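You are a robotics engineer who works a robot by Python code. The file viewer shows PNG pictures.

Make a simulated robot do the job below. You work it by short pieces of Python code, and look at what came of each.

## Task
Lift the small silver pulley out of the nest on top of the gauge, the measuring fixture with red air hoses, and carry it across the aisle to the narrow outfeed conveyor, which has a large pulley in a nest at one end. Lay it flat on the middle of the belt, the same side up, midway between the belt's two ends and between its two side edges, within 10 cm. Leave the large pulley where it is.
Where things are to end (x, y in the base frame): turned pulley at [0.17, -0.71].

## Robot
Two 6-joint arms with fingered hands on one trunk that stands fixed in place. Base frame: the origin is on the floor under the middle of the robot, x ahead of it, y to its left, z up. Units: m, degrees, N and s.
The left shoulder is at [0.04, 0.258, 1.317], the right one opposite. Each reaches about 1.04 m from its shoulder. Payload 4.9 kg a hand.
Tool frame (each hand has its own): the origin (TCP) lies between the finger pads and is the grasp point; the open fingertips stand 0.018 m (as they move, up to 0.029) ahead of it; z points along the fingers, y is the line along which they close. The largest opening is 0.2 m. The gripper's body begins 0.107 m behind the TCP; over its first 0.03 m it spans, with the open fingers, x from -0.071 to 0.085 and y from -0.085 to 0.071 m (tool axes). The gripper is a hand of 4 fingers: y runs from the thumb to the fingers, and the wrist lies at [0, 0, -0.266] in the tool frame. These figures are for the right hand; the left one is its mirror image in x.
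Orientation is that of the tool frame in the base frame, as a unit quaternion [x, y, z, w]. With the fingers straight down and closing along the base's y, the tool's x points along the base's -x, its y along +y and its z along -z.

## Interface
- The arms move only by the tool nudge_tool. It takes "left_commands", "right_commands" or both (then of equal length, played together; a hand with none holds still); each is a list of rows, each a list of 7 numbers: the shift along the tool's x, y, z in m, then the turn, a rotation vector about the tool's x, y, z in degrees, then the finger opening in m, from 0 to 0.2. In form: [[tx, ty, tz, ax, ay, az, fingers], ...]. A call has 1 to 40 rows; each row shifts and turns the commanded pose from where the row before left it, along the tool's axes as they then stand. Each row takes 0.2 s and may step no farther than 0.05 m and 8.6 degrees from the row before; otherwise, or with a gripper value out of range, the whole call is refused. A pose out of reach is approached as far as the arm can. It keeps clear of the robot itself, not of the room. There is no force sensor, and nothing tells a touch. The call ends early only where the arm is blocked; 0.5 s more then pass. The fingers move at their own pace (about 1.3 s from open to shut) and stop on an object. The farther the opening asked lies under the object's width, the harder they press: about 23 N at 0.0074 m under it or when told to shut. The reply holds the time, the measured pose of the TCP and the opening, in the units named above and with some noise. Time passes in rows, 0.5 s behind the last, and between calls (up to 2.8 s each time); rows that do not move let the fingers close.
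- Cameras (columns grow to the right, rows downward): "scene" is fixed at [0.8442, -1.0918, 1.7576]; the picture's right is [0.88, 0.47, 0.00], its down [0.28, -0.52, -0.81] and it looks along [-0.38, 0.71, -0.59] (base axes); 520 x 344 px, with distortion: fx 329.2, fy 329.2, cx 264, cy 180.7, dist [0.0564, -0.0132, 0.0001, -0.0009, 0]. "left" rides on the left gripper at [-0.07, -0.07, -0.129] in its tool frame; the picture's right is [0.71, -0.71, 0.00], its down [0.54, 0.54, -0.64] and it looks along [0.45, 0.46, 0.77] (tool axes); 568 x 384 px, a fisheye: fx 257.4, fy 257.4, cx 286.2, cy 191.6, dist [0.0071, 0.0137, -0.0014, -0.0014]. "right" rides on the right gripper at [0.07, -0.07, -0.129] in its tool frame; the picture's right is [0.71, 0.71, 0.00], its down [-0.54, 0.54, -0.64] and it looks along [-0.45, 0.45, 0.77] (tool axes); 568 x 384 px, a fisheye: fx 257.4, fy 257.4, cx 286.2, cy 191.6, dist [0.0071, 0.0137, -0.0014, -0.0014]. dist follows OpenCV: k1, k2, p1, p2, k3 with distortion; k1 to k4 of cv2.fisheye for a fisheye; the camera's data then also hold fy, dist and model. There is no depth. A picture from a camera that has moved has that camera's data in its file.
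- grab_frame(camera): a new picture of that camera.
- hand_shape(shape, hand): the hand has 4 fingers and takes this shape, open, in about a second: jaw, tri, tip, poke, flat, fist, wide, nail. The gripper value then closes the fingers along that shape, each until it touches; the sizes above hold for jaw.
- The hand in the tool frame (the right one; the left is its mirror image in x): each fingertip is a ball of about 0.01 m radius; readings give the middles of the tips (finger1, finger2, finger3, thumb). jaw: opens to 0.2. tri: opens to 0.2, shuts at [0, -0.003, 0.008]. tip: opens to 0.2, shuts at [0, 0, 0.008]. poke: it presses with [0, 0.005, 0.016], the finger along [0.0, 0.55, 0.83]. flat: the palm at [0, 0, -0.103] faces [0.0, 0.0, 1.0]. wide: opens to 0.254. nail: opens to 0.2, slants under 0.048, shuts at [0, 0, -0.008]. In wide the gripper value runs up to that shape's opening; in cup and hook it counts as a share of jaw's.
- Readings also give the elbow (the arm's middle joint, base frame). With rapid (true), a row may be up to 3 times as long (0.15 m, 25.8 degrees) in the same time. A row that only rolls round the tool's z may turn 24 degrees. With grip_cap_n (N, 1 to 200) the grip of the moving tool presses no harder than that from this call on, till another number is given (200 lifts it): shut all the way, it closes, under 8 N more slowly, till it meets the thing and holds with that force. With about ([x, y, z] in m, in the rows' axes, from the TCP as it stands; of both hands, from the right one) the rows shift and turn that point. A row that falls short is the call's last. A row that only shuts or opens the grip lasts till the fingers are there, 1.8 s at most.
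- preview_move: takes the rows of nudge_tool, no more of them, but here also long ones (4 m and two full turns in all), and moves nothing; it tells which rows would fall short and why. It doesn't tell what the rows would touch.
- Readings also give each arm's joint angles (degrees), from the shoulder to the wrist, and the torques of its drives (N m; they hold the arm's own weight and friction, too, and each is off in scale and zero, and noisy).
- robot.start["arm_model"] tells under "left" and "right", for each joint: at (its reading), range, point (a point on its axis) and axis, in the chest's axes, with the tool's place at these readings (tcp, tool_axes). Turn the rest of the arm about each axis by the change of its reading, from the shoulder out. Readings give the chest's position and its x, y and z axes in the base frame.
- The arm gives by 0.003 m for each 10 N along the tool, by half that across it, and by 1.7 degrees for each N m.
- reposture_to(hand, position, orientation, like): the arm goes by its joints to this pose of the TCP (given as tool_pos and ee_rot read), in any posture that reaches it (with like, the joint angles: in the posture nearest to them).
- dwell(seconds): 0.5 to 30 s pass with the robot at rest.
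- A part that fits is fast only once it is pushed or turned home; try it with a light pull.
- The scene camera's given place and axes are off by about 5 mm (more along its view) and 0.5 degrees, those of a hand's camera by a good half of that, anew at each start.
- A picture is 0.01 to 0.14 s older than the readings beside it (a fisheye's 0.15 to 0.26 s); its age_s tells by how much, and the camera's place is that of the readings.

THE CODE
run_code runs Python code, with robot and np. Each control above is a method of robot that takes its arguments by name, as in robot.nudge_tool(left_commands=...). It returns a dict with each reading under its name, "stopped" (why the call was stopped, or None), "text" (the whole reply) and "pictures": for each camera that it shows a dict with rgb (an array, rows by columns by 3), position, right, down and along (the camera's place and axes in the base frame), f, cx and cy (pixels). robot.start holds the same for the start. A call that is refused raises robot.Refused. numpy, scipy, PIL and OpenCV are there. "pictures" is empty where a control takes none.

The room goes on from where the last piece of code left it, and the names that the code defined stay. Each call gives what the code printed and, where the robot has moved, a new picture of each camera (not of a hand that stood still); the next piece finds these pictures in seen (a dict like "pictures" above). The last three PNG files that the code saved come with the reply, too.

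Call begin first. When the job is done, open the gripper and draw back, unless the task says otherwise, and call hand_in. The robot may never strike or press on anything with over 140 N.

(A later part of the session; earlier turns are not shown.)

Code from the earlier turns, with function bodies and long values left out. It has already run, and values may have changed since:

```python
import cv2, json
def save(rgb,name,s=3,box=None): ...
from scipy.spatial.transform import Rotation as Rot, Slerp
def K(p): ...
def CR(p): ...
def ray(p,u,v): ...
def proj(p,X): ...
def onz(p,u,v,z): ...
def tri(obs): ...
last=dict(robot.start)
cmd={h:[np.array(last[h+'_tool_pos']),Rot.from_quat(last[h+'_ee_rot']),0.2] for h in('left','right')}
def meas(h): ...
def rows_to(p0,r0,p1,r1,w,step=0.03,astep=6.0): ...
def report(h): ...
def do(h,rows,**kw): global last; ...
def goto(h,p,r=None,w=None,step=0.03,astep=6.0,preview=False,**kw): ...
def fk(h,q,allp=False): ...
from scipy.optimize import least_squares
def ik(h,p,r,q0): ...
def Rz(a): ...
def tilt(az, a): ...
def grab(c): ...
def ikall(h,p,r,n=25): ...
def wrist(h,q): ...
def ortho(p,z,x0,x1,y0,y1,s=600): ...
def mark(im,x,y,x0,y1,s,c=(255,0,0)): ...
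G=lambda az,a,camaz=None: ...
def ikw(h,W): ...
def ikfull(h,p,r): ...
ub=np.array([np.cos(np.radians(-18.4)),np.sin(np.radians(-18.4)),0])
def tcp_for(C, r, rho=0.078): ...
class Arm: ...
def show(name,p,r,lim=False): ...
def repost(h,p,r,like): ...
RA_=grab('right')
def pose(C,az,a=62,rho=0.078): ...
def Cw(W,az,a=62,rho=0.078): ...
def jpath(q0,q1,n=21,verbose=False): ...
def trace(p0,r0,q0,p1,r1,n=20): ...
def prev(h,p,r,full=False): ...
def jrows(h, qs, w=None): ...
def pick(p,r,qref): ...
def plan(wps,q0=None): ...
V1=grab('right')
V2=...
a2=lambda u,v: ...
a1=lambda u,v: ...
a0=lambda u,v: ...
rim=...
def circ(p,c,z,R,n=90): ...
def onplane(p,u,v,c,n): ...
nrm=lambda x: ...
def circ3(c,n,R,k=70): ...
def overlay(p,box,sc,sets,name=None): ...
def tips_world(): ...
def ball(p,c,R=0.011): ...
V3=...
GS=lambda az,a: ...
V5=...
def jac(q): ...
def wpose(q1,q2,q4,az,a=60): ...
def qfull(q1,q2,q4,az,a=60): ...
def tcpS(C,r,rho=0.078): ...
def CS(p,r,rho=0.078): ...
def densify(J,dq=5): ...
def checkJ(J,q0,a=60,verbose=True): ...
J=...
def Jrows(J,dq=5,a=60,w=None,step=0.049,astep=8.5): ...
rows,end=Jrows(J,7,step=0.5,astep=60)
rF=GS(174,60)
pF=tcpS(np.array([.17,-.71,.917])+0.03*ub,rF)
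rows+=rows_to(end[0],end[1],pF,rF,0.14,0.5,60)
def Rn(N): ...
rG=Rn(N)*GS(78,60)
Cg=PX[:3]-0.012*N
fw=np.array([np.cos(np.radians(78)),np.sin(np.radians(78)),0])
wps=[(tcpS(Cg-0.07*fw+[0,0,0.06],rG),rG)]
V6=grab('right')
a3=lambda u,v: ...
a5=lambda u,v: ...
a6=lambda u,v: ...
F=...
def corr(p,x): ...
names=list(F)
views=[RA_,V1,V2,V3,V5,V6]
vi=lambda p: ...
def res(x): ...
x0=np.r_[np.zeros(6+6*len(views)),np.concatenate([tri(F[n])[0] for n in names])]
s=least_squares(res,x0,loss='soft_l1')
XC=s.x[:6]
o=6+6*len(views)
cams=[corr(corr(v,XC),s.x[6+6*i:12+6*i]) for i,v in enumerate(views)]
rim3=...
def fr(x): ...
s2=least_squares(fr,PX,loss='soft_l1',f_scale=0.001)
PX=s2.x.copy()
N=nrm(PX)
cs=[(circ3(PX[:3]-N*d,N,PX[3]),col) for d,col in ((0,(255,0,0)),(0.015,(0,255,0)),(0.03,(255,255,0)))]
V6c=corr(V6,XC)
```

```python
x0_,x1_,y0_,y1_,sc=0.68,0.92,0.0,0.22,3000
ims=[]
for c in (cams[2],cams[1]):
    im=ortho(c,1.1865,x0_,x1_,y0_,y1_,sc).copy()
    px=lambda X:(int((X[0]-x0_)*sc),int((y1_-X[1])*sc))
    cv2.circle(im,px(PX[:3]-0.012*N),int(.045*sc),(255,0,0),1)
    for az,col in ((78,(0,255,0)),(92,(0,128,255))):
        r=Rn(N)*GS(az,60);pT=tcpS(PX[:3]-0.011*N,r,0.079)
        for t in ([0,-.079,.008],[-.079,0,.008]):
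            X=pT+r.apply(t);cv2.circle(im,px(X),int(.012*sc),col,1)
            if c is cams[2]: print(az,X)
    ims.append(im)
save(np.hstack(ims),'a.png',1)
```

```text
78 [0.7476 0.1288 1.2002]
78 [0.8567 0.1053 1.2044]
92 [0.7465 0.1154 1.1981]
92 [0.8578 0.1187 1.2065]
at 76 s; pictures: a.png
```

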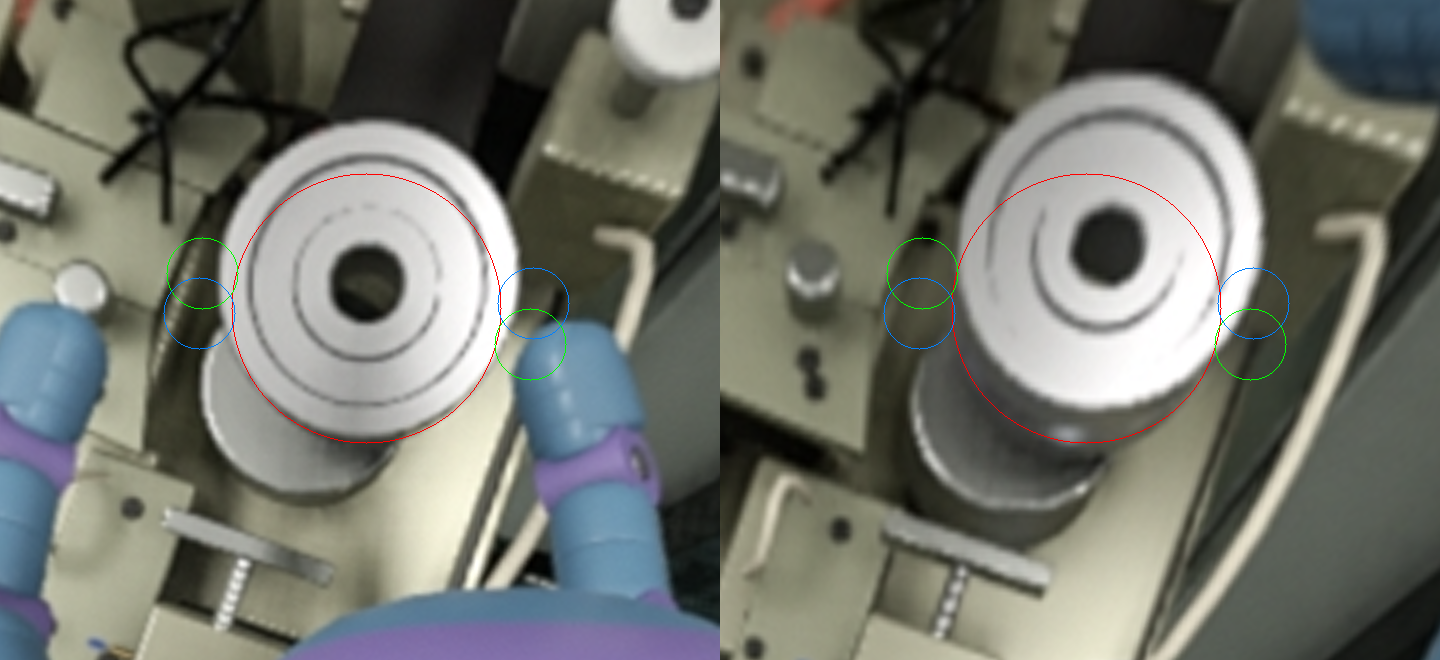

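```python
rG=Rn(N)*GS(81,60);Cg=PX[:3]-0.011*N
bias=np.zeros(3)
def fine(p,r,w=None,tol=0.001,n=3,step=0.01):
    global bias
    for i in range(n):
        goto('right',np.array(p)+bias,r,w,step=step)
        last.update(robot.dwell(seconds=0.5))
        e=meas('right')[0]-p
        if np.linalg.norm(e)<tol or last['stopped'] or i==n-1: break
        bias=np.clip(bias-e*0.8,-0.006,0.006)
    print('final err',e,'bias',bias)
def tipinfo():
    T=tips_world();fw_=np.cross(N,rG.apply([1,-1,0])/2**.5);lat=rG.apply([1,-1,0])/2**.5
    for nm,t in (('thumb',T[3]),('f3',T[2])):
        d=t-PX[:3];print(nm,t,'lat',round(d@lat,4),'back',round(d@fw_,4),'up',round(d@N,4))
def look(name='a.png',box=(60,20,400,300),sc=4):
    c=corr(grab('right'),XC);overlay(c,box,sc,cs[:1]+[(ball(c,t,0.01),(255,0,255)) for t in tips_world()],name);return c
fine(tcpS(Cg+0.025*N,rG,0.089),rG,0.16)
tipinfo();V7=look()
```

```text
right t 78.2 pos [0.7982 0.1269 1.2881] z [ 0.1639  0.9226 -0.3491] y [0.7071 0.1369 0.6937] w 0.1578 q [69.9, -12.3, 0.0, 48.0, -153.4, 101.0, 134.4] stopped None
  err [-0.0018 -0.0013 -0.0005] 0.21
right t 79.1 pos [0.7988 0.1294 1.2884] z [ 0.1617  0.9215 -0.3531] y [0.7096 0.1401 0.6906] w 0.1578 q [70.4, -12.3, 0.0, 47.0, -153.1, 100.6, 134.2] stopped None
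  err [-0.0026  0.0004 -0.0007] 0.28
right t 80.1 pos [0.7992 0.128  1.2895] z [ 0.1613  0.9223 -0.3511] y [0.7081 0.1396 0.6921] w 0.1578 q [70.4, -12.2, 0.0, 47.0, -153.0, 100.6, 134.2] stopped None
  err [-0.0033 -0.0002  0.0004] 0.27
final err [-0.0008 -0.0002  0.001 ] bias [0.0025 0.     0.0005]
thumb [0.7375 0.1232 1.2253] lat 0.0637 back 0.0 up 0.0152
f3 [0.8605 0.1028 1.2303] lat -0.0611 back 0.0005 up 0.0147
at 81 s; pictures: scene, right, a.png
```

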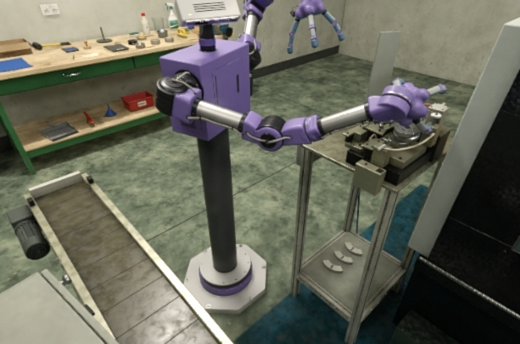

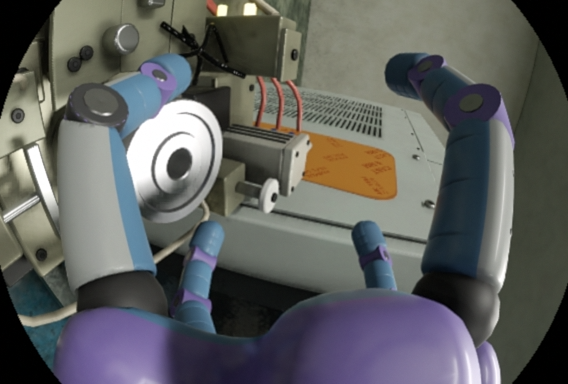

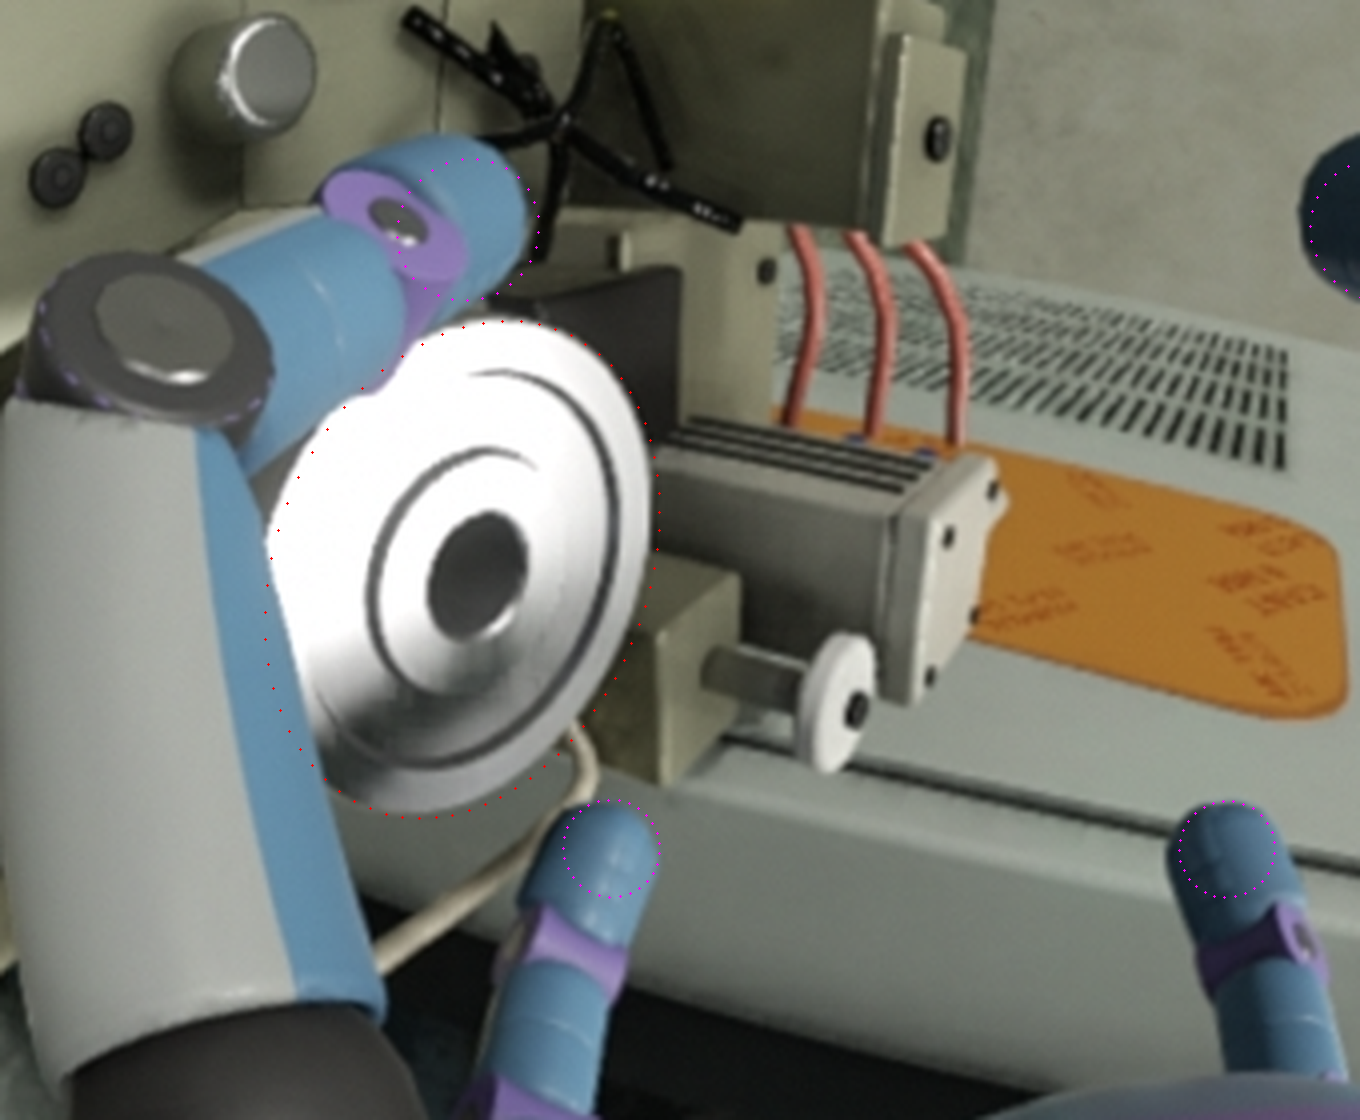

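```python
print(last['right_joint torques']);T_empty=np.array(last['right_joint torques'])
lat=rG.apply([1,-1,0])/2**.5
pc=cmd['right'][0]-0.001*lat-0.0245*N
goto('right',pc,step=0.004);last.update(robot.dwell(seconds=0.5))
tipinfo();print(last['right_joint torques']);V8=look()
```

```text
[35.53, -3.12, -0.07, 10.94, 1.45, 0.07, -0.11]
right t 82.4 pos [0.8025 0.1318 1.2676] z [ 0.1644  0.9215 -0.352 ] y [0.7064 0.1391 0.694 ] w 0.1578 q [69.1, -12.5, 0.0, 46.2, -152.5, 99.1, 133.0] stopped None
  err [-0.0027 -0.      0.0026] 0.12
thumb [0.7408 0.1271 1.203 ] lat 0.0621 back -0.0006 up -0.0075
f3 [0.8637 0.1063 1.2083] lat -0.0627 back 0.0002 up -0.0078
[34.53, -4.19, -0.52, 10.93, 1.35, 0.06, -0.03]
at 83 s; pictures: scene, right, a.png
```

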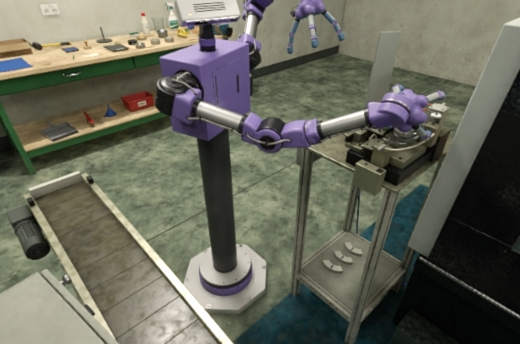

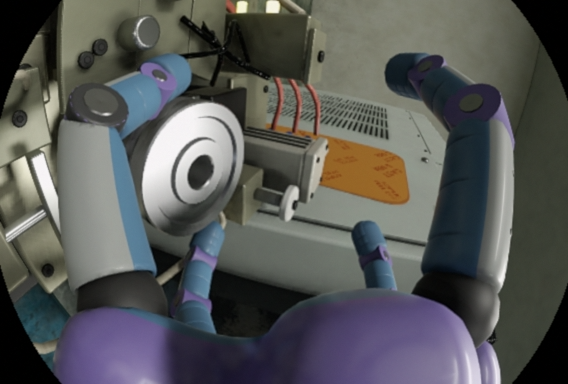

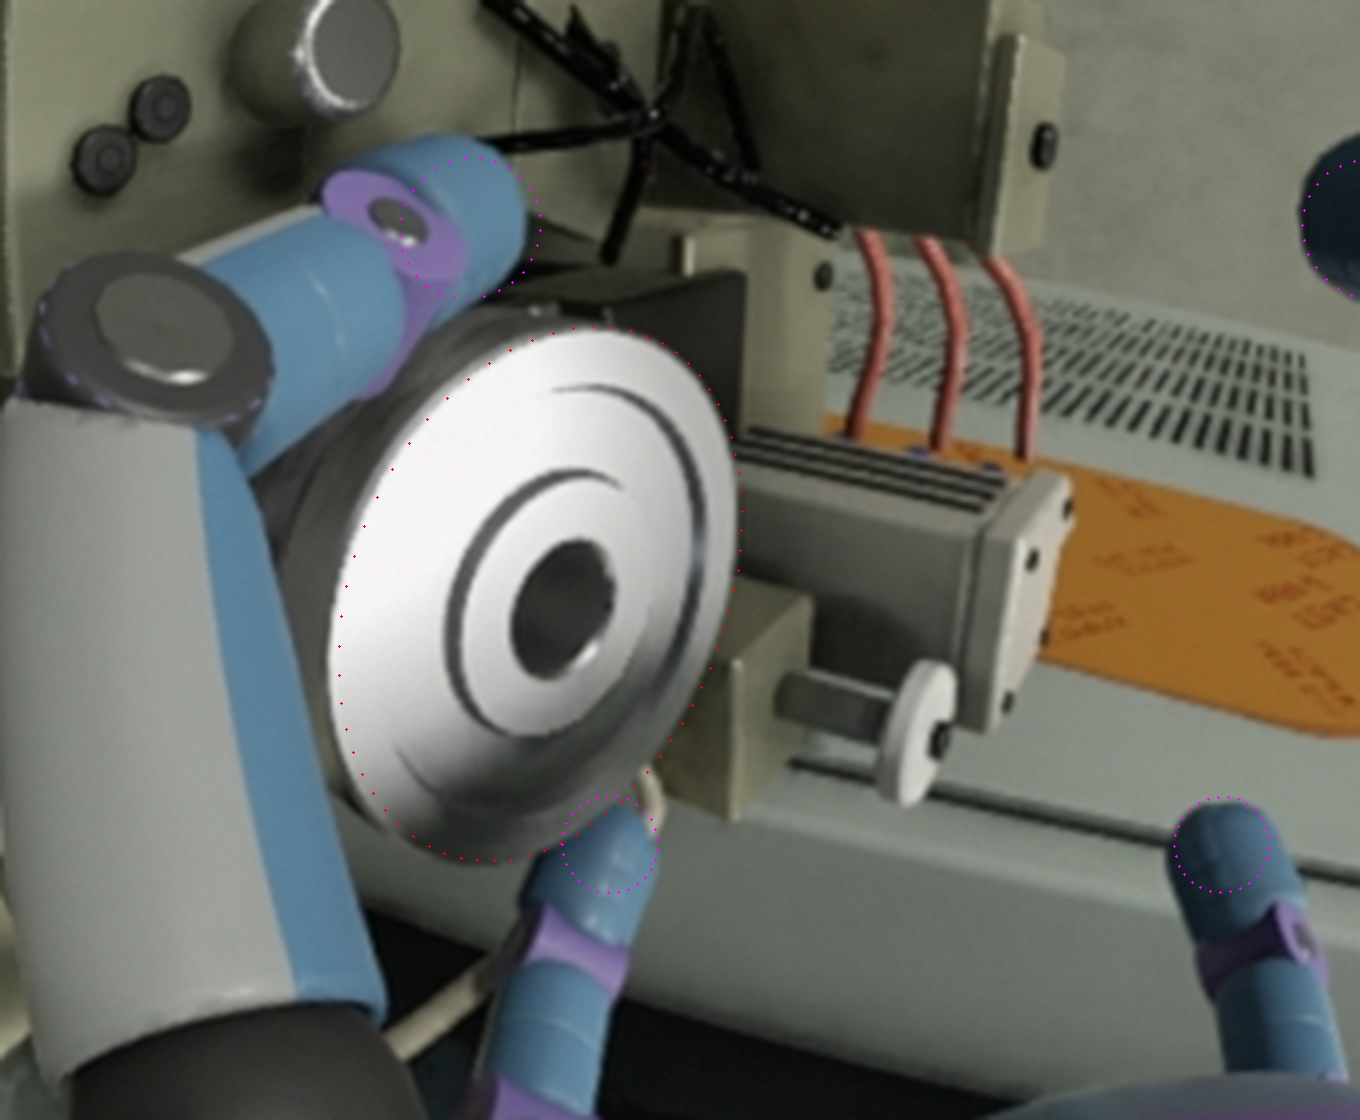

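```python
bk=np.cross(N,lat)
print(bk)
goto('right',None,w=0.150)
goto('right',cmd['right'][0]-0.006*N+0.002*bk,step=0.003);last.update(robot.dwell(seconds=0.5))
tipinfo();print(last['right_joint torques'],last['right_fingertips'])
goto('right',None,w=0.144)
goto('right',cmd['right'][0]-0.004*N+0.001*bk,step=0.003);last.update(robot.dwell(seconds=0.5))
tipinfo();print(last['right_joint torques'],last['right_fingertips']);V9=look()
```

```text
[-0.1507 -0.9751 -0.1626]
right t 84.2 pos [0.8025 0.1319 1.2671] z [ 0.1644  0.9218 -0.3511] y [0.7085 0.1373 0.6922] w 0.15 q [69.0, -12.5, 0.0, 46.2, -152.5, 99.1, 133.0] stopped None
  err [-0.0027  0.0001  0.0021] 0.15
right t 85.2 pos [0.8025 0.1296 1.26  ] z [ 0.1699  0.9194 -0.3546] y [0.7026 0.1393 0.6978] w 0.1483 q [68.3, -12.4, 0.0, 46.9, -153.0, 99.1, 132.4] stopped None
  err [-0.0028 -0.0012  0.0012] 0.48
thumb [0.7452 0.1263 1.1987] lat 0.0578 back 0.0002 up -0.0119
f3 [0.862  0.1085 1.2083] lat -0.0607 back -0.0016 up -0.008
[30.77, -2.46, -0.42, 8.05, 0.49, 0.23, 0.28] [[0.0844, 0.0005, 0.0077], [-0.0005, 0.0837, 0.0078], [-0.082, 0.0012, 0.0077], [-0.0004, -0.0848, 0.0079]]
right t 86.6 pos [0.8016 0.1304 1.2593] z [ 0.1628  0.9219 -0.3516] y [0.7073 0.1394 0.6931] w 0.1415 q [68.3, -12.4, 0.0, 46.6, -152.5, 99.1, 132.5] stopped None
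  err [-0.0037 -0.0004  0.0005] 0.18
right t 87.5 pos [0.8016 0.1312 1.2586] z [ 0.1695  0.9206 -0.3518] y [0.7033 0.1371 0.6976] w 0.1427 q [68.0, -12.5, 0.0, 47.1, -152.9, 99.0, 132.4] stopped None
  err [-0.0039  0.0008  0.0039] 0.36
thumb [0.7447 0.1273 1.1985] lat 0.0585 back -0.0007 up -0.0122
f3 [0.8584 0.1099 1.2076] lat -0.0568 back -0.0024 up -0.0087
[30.16, -0.29, -0.22, 7.94, -0.34, -0.86, 0.04] [[0.0823, 0.0005, 0.008], [0.0001, 0.0811, 0.0077], [-0.0794, 0.0014, 0.0078], [-0.0002, -0.0825, 0.0077]]
at 88 s; pictures: scene, right, a.png
```

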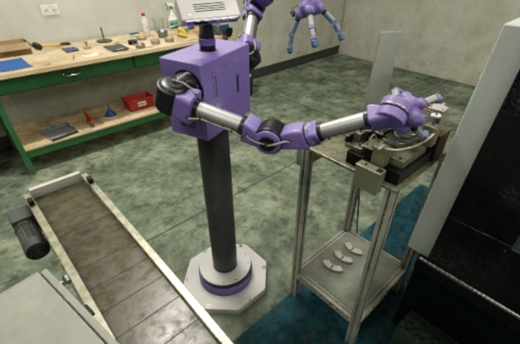

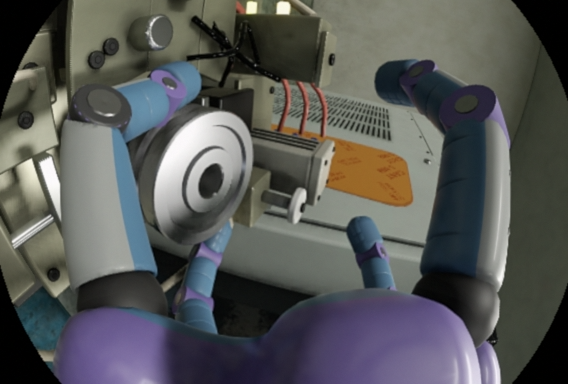

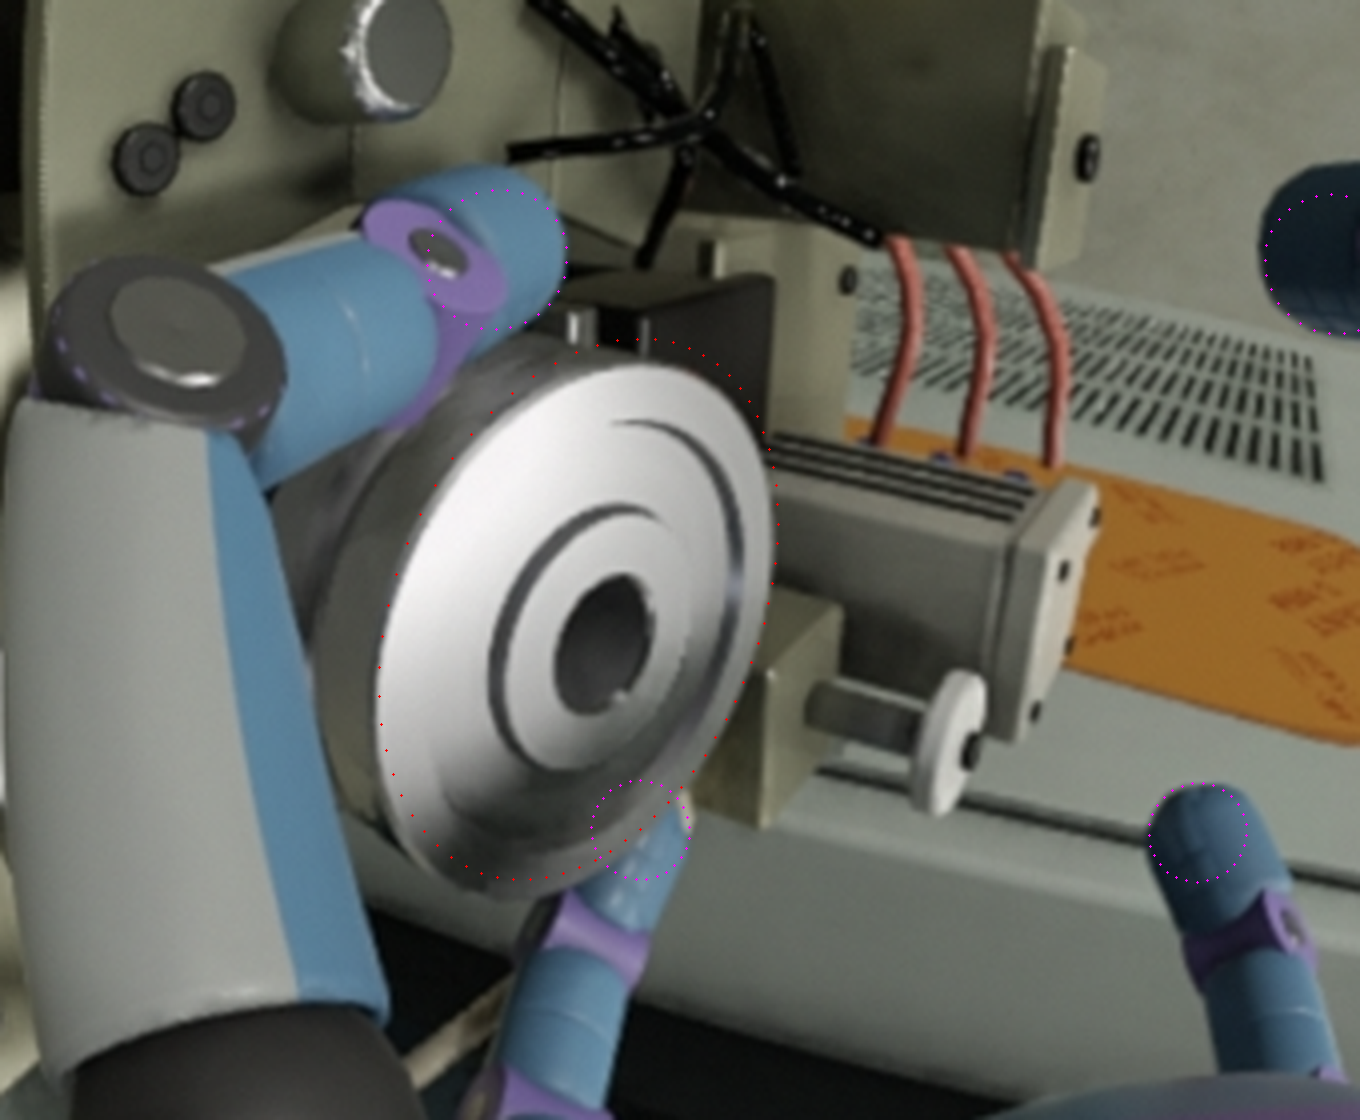

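```python
FP=np.array([s.x[o+3*k:o+3+3*k] for k in range(len(names))])
overlay(V9,(60,20,400,300),4,cs[:1]+[(FP,(0,255,0)),(FP+[0,0,.0003],(0,255,0))],'b.png')
goto('right',cmd['right'][0]+0.002*N,step=0.003);last.update(robot.dwell(seconds=0.5))
tipinfo();print(last['right_joint torques'],last['right_fingertips'])
V10=look()
a9=lambda u,v:(V9,60+u/4-0.38,20+v/4-0.38)
rim9=[a9(640,364),a9(775,560),a9(505,898),a9(378,700),a9(430,500),a9(520,400),a9(735,415),a9(725,720),a9(610,855),a9(405,845)]
def fr(x): return [np.linalg.norm(onplane(p,u,v,x[:3],nrm(np.r_[x[:3],0,x[3:]]))-x[:3])-0.0452 for p,u,v in rim9]
s3=least_squares(fr,np.r_[PX[:3],PX[4:]]);print(s3.x,s3.fun,s3.x[:3]-PX[:3])
```

```text
right t 88.5 pos [0.8017 0.134  1.2608] z [ 0.1649  0.921  -0.3529] y [0.7024 0.1415 0.6976] w 0.1432 q [68.2, -12.6, 0.0, 46.9, -152.7, 99.1, 132.4] stopped None
  err [-0.0036  0.0039  0.0041] 0.43
thumb [0.7449 0.1293 1.2008] lat 0.0585 back -0.0031 up -0.0103
f3 [0.8591 0.112  1.2059] lat -0.0571 back -0.0042 up -0.0107
[30.26, 0.35, -0.27, 8.4, -0.32, -0.86, 0.13] [[0.0823, 0.0005, 0.008], [0.0001, 0.0811, 0.0077], [-0.0822, -0.001, 0.0084], [-0.0002, -0.0825, 0.0077]]
[ 0.804   0.1129  1.2124 -0.0579 -0.1796] [-0.0003  0.0009  0.0008 -0.0015  0.0005  0.0008 -0.0009 -0.0003 -0.0007  0.0005] [ 0.0026 -0.0025 -0.0008]
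at 89 s; pictures: scene, b.png, a.png
```

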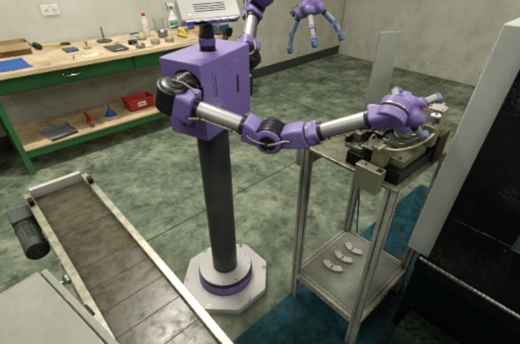

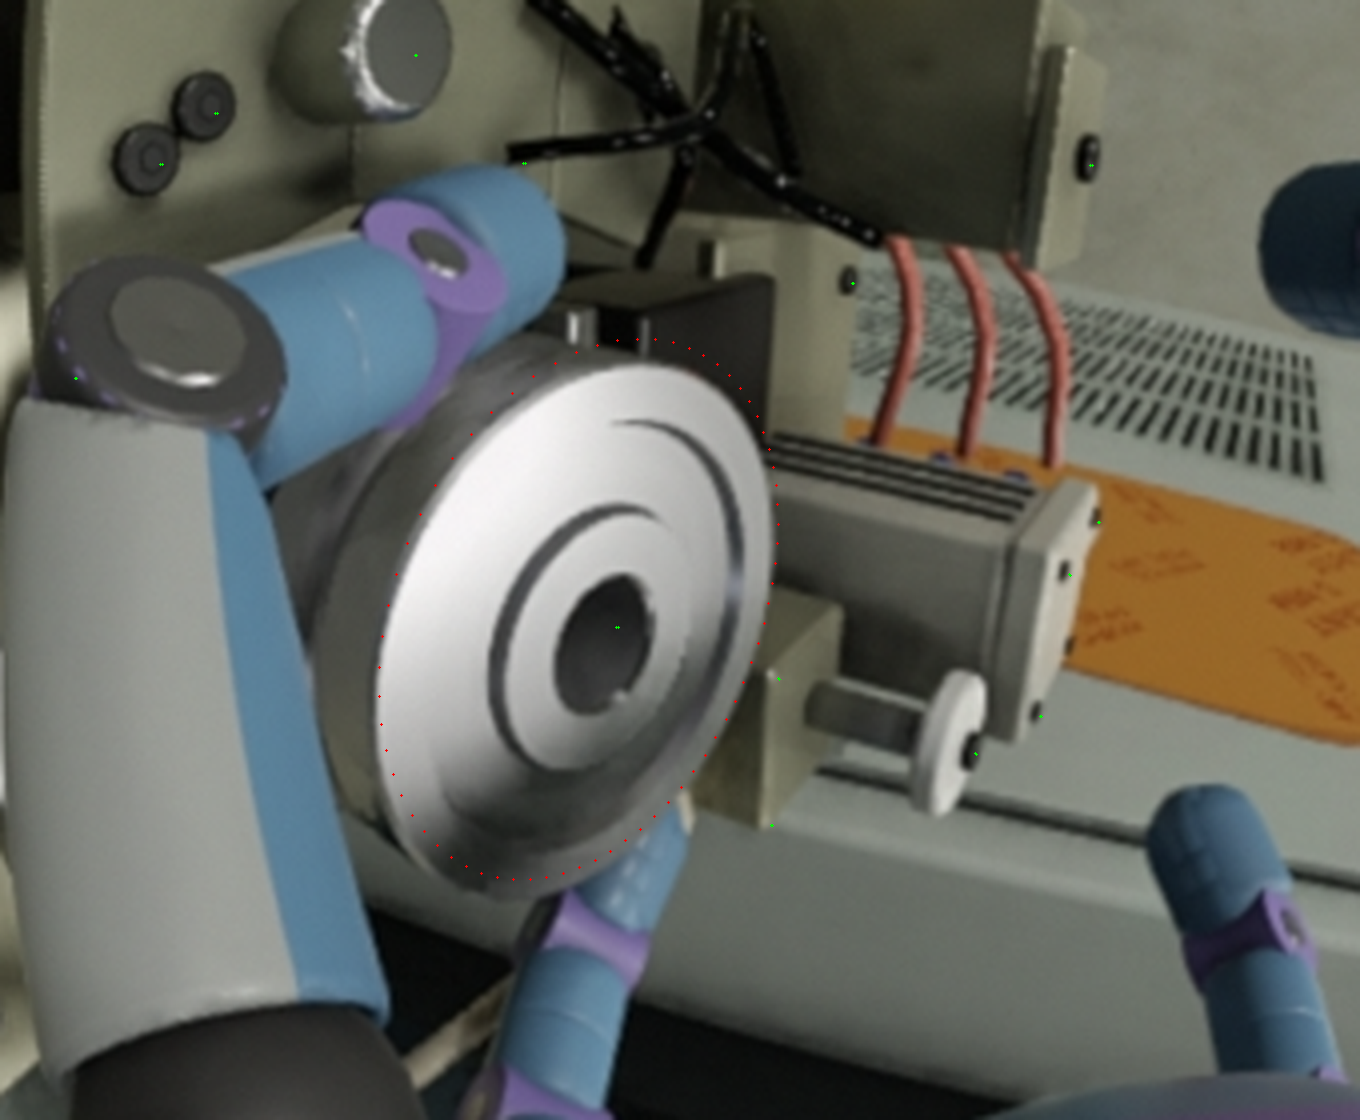

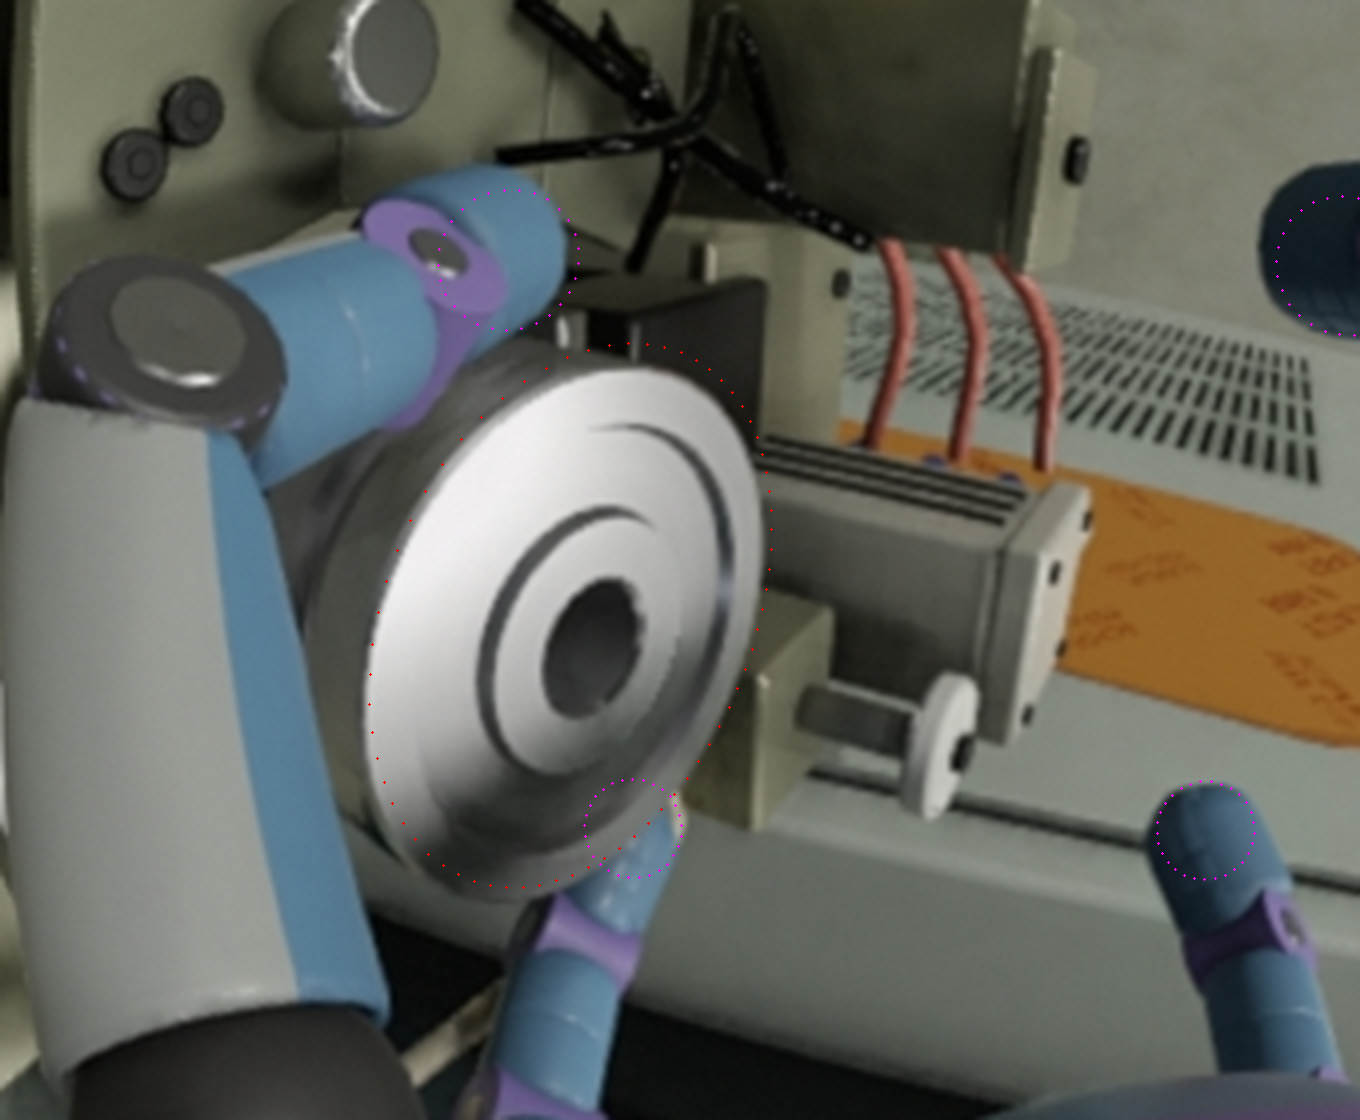

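```python
goto('right',None,w=0.136);last.update(robot.dwell(seconds=0.5))
tipinfo();print(last['right_joint torques'],last['right_fingertips'])
goto('right',None,w=0.124);last.update(robot.dwell(seconds=0.8))
tipinfo();print(last['right_joint torques'],last['right_fingertips'])
V11=look()
```

```text
right t 90.7 pos [0.8029 0.1292 1.2574] z [ 0.1644  0.9218 -0.3511] y [0.7085 0.1373 0.6922] w 0.1246 q [68.1, -12.4, 0.0, 46.7, -152.4, 99.0, 132.5] stopped None
  err [-0.0024 -0.0009  0.0007] 0.15
thumb [0.7526 0.1266 1.2035] lat 0.0504 back -0.002 up -0.0077
f3 [0.8564 0.1101 1.2088] lat -0.0549 back -0.0024 up -0.0073
[36.98, -4.78, -0.52, 11.92, 1.98, 0.24, -0.01] [[0.0687, 0.0002, 0.0081], [0.0, 0.0693, 0.0077], [-0.0743, 0.0017, 0.0082], [-0.0004, -0.0733, 0.0082]]
right t 92.4 pos [0.8028 0.129  1.2574] z [ 0.1638  0.9215 -0.352 ] y [0.7082 0.1385 0.6923] w 0.1252 q [68.1, -12.3, 0.0, 46.7, -152.3, 99.0, 132.5] stopped None
  err [-0.0025 -0.0011  0.0007] 0.13
thumb [0.7523 0.1265 1.2044] lat 0.0506 back -0.0021 up -0.0068
f3 [0.8563 0.1096 1.2087] lat -0.0548 back -0.002 up -0.0073
[34.83, -2.82, 0.18, 10.86, 1.13, -0.2, -0.1] [[0.0687, 0.0002, 0.0081], [0.0, 0.0693, 0.0077], [-0.074, 0.0018, 0.008], [0.0006, -0.0727, 0.008]]
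at 93 s; pictures: scene, right, a.png
```

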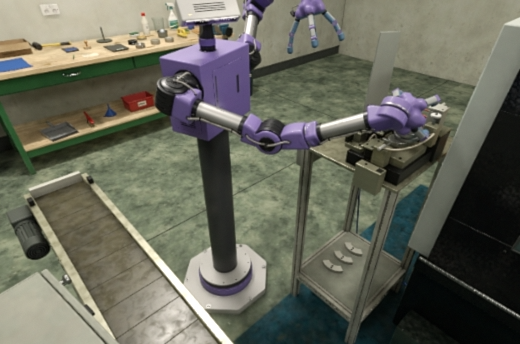

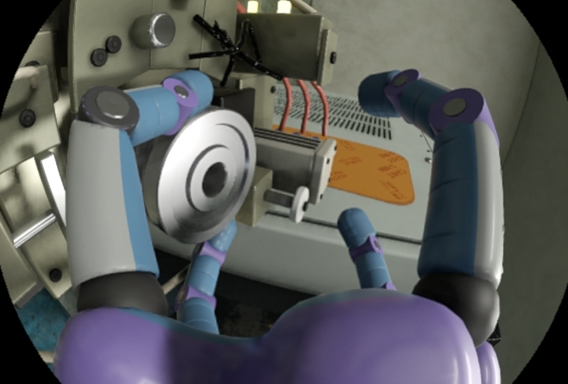

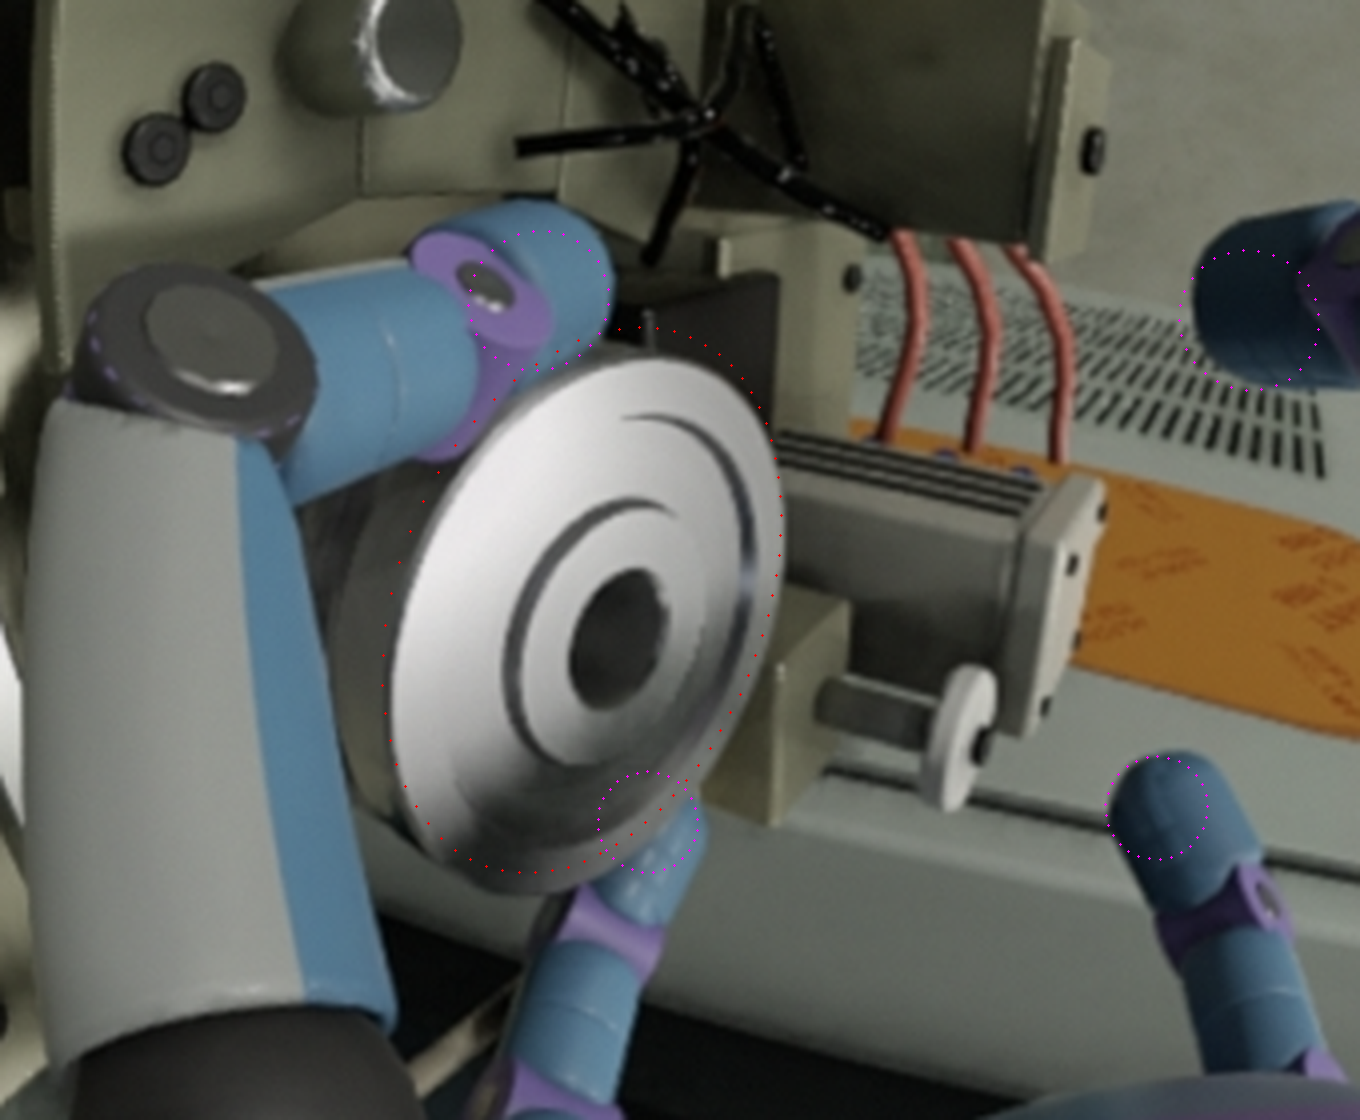

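```python
goto('right',cmd['right'][0]+0.010*N,step=0.003);last.update(robot.dwell(seconds=1.0))
tipinfo();print(last['right_joint torques'],last['right_fingertips'])
V12=look()
def pair(A,B,name='b.png',box=(110,70,290,260),sc=4):
    save(np.hstack([np.asarray(x['rgb'])[box[1]:box[3],box[0]:box[2]] for x in (A,B)]),name,sc)
pair(V11,V12)
```

```text
right t 94.5 pos [0.8018 0.1286 1.2656] z [ 0.1649  0.9223 -0.3496] y [0.7081 0.136  0.6929] w 0.1242 q [68.6, -12.2, 0.0, 47.0, -152.6, 99.6, 132.9] stopped None
  err [-0.0028  0.     -0.0009] 0.18
thumb [0.7528 0.1264 1.2128] lat 0.0497 back -0.0034 up 0.0014
f3 [0.8559 0.1094 1.2172] lat -0.0549 back -0.003 up 0.001
[36.2, -4.83, -0.39, 12.13, 1.81, -0.07, -0.06] [[0.0687, 0.0002, 0.0081], [0.0, 0.0693, 0.0077], [-0.0739, 0.002, 0.009], [0.0002, -0.0719, 0.0092]]
at 95 s; pictures: scene, right, a.png, b.png
```

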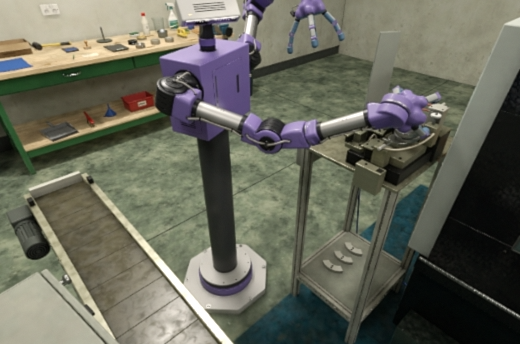

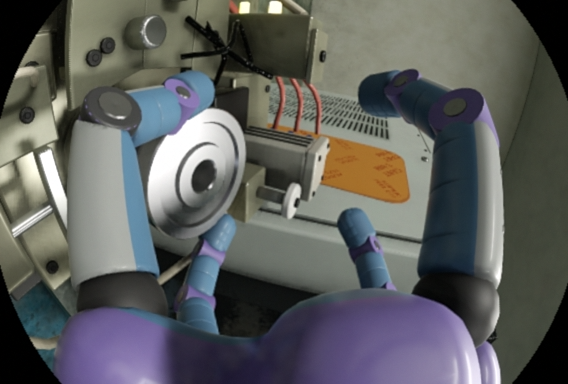

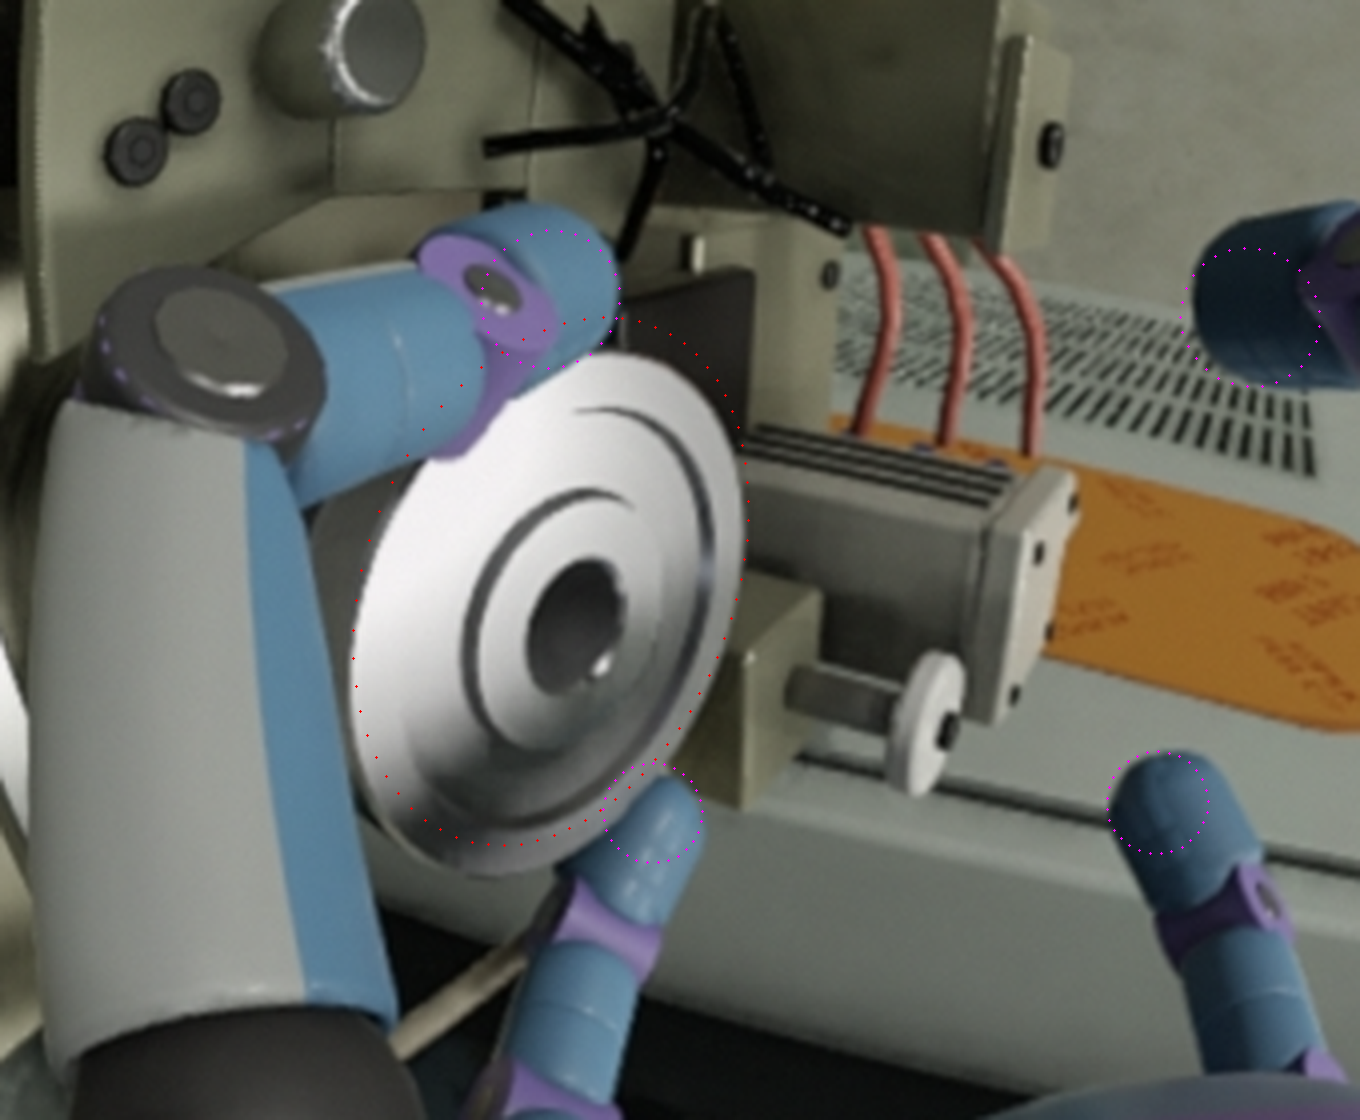

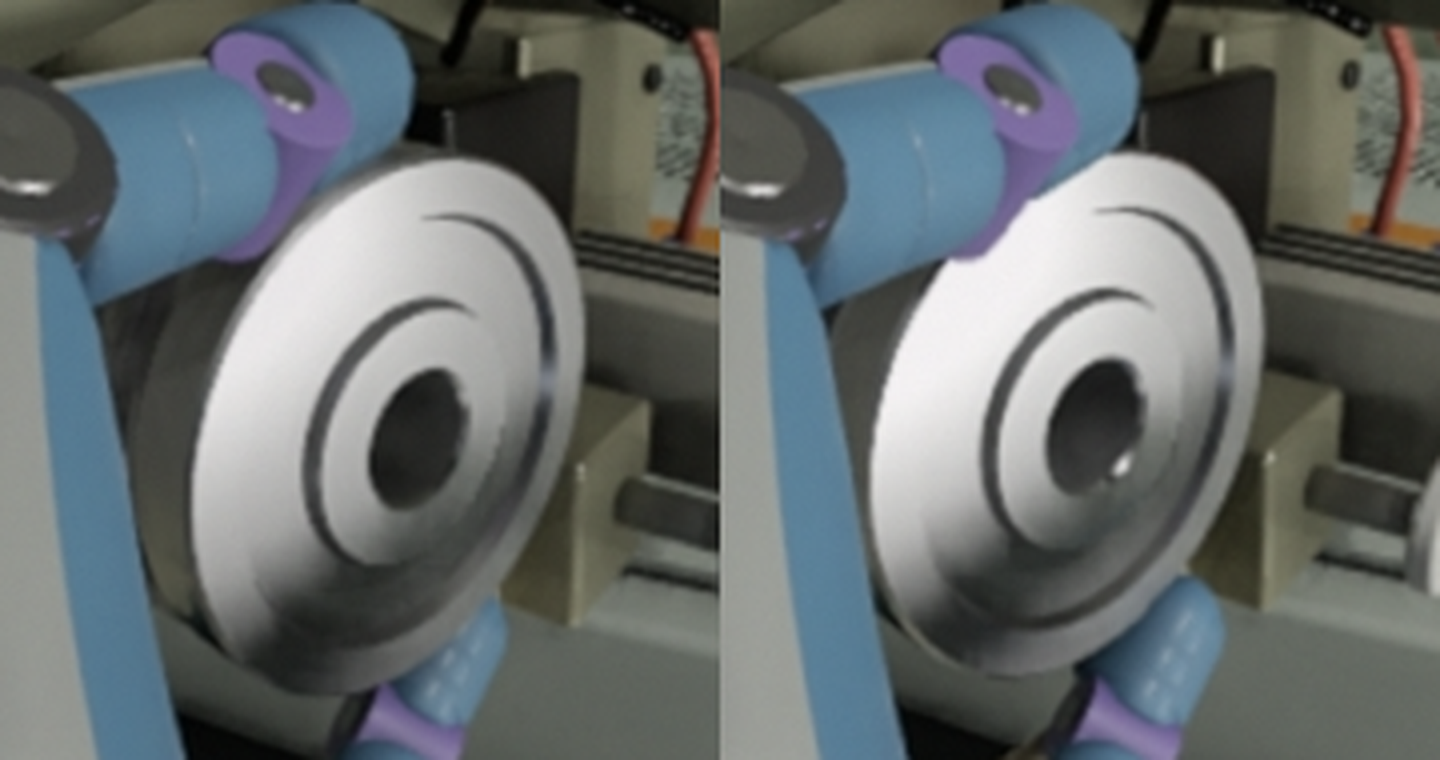

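```python
goto('right',None,w=0.156)
goto('right',cmd['right'][0]+0.022*N,step=0.005);last.update(robot.dwell(seconds=0.5))
tipinfo();print(last['right_joint torques'],last['right_fingertips'])
V13=look(box=(100,60,300,260),sc=6)
```

```text
right t 96.6 pos [0.8024 0.1283 1.2672] z [ 0.1628  0.9222 -0.3506] y [0.7094 0.1376 0.6912] w 0.1566 q [68.7, -12.2, 0.0, 46.9, -152.6, 99.7, 133.0] stopped None
  err [-0.0022 -0.0003  0.0007] 0.26
right t 98.0 pos [0.8011 0.1247 1.289 ] z [ 0.1649  0.9223 -0.3496] y [0.7081 0.136  0.6929] w 0.1567 q [70.3, -11.9, 0.0, 47.2, -152.9, 101.0, 133.9] stopped None
  err [-0.002  -0.0005  0.0008] 0.18
thumb [0.7395 0.1198 1.2256] lat 0.0611 back 0.003 up 0.016
f3 [0.8633 0.0993 1.23  ] lat -0.0644 back 0.0036 up 0.0147
[35.57, -3.44, -0.65, 11.11, 1.51, 0.04, -0.08] [[0.0878, 0.0005, 0.0076], [-0.0004, 0.0885, 0.0086], [-0.0892, -0.0003, 0.0076], [0.0003, -0.0883, 0.0078]]
at 98 s; pictures: scene, right, a.png
```

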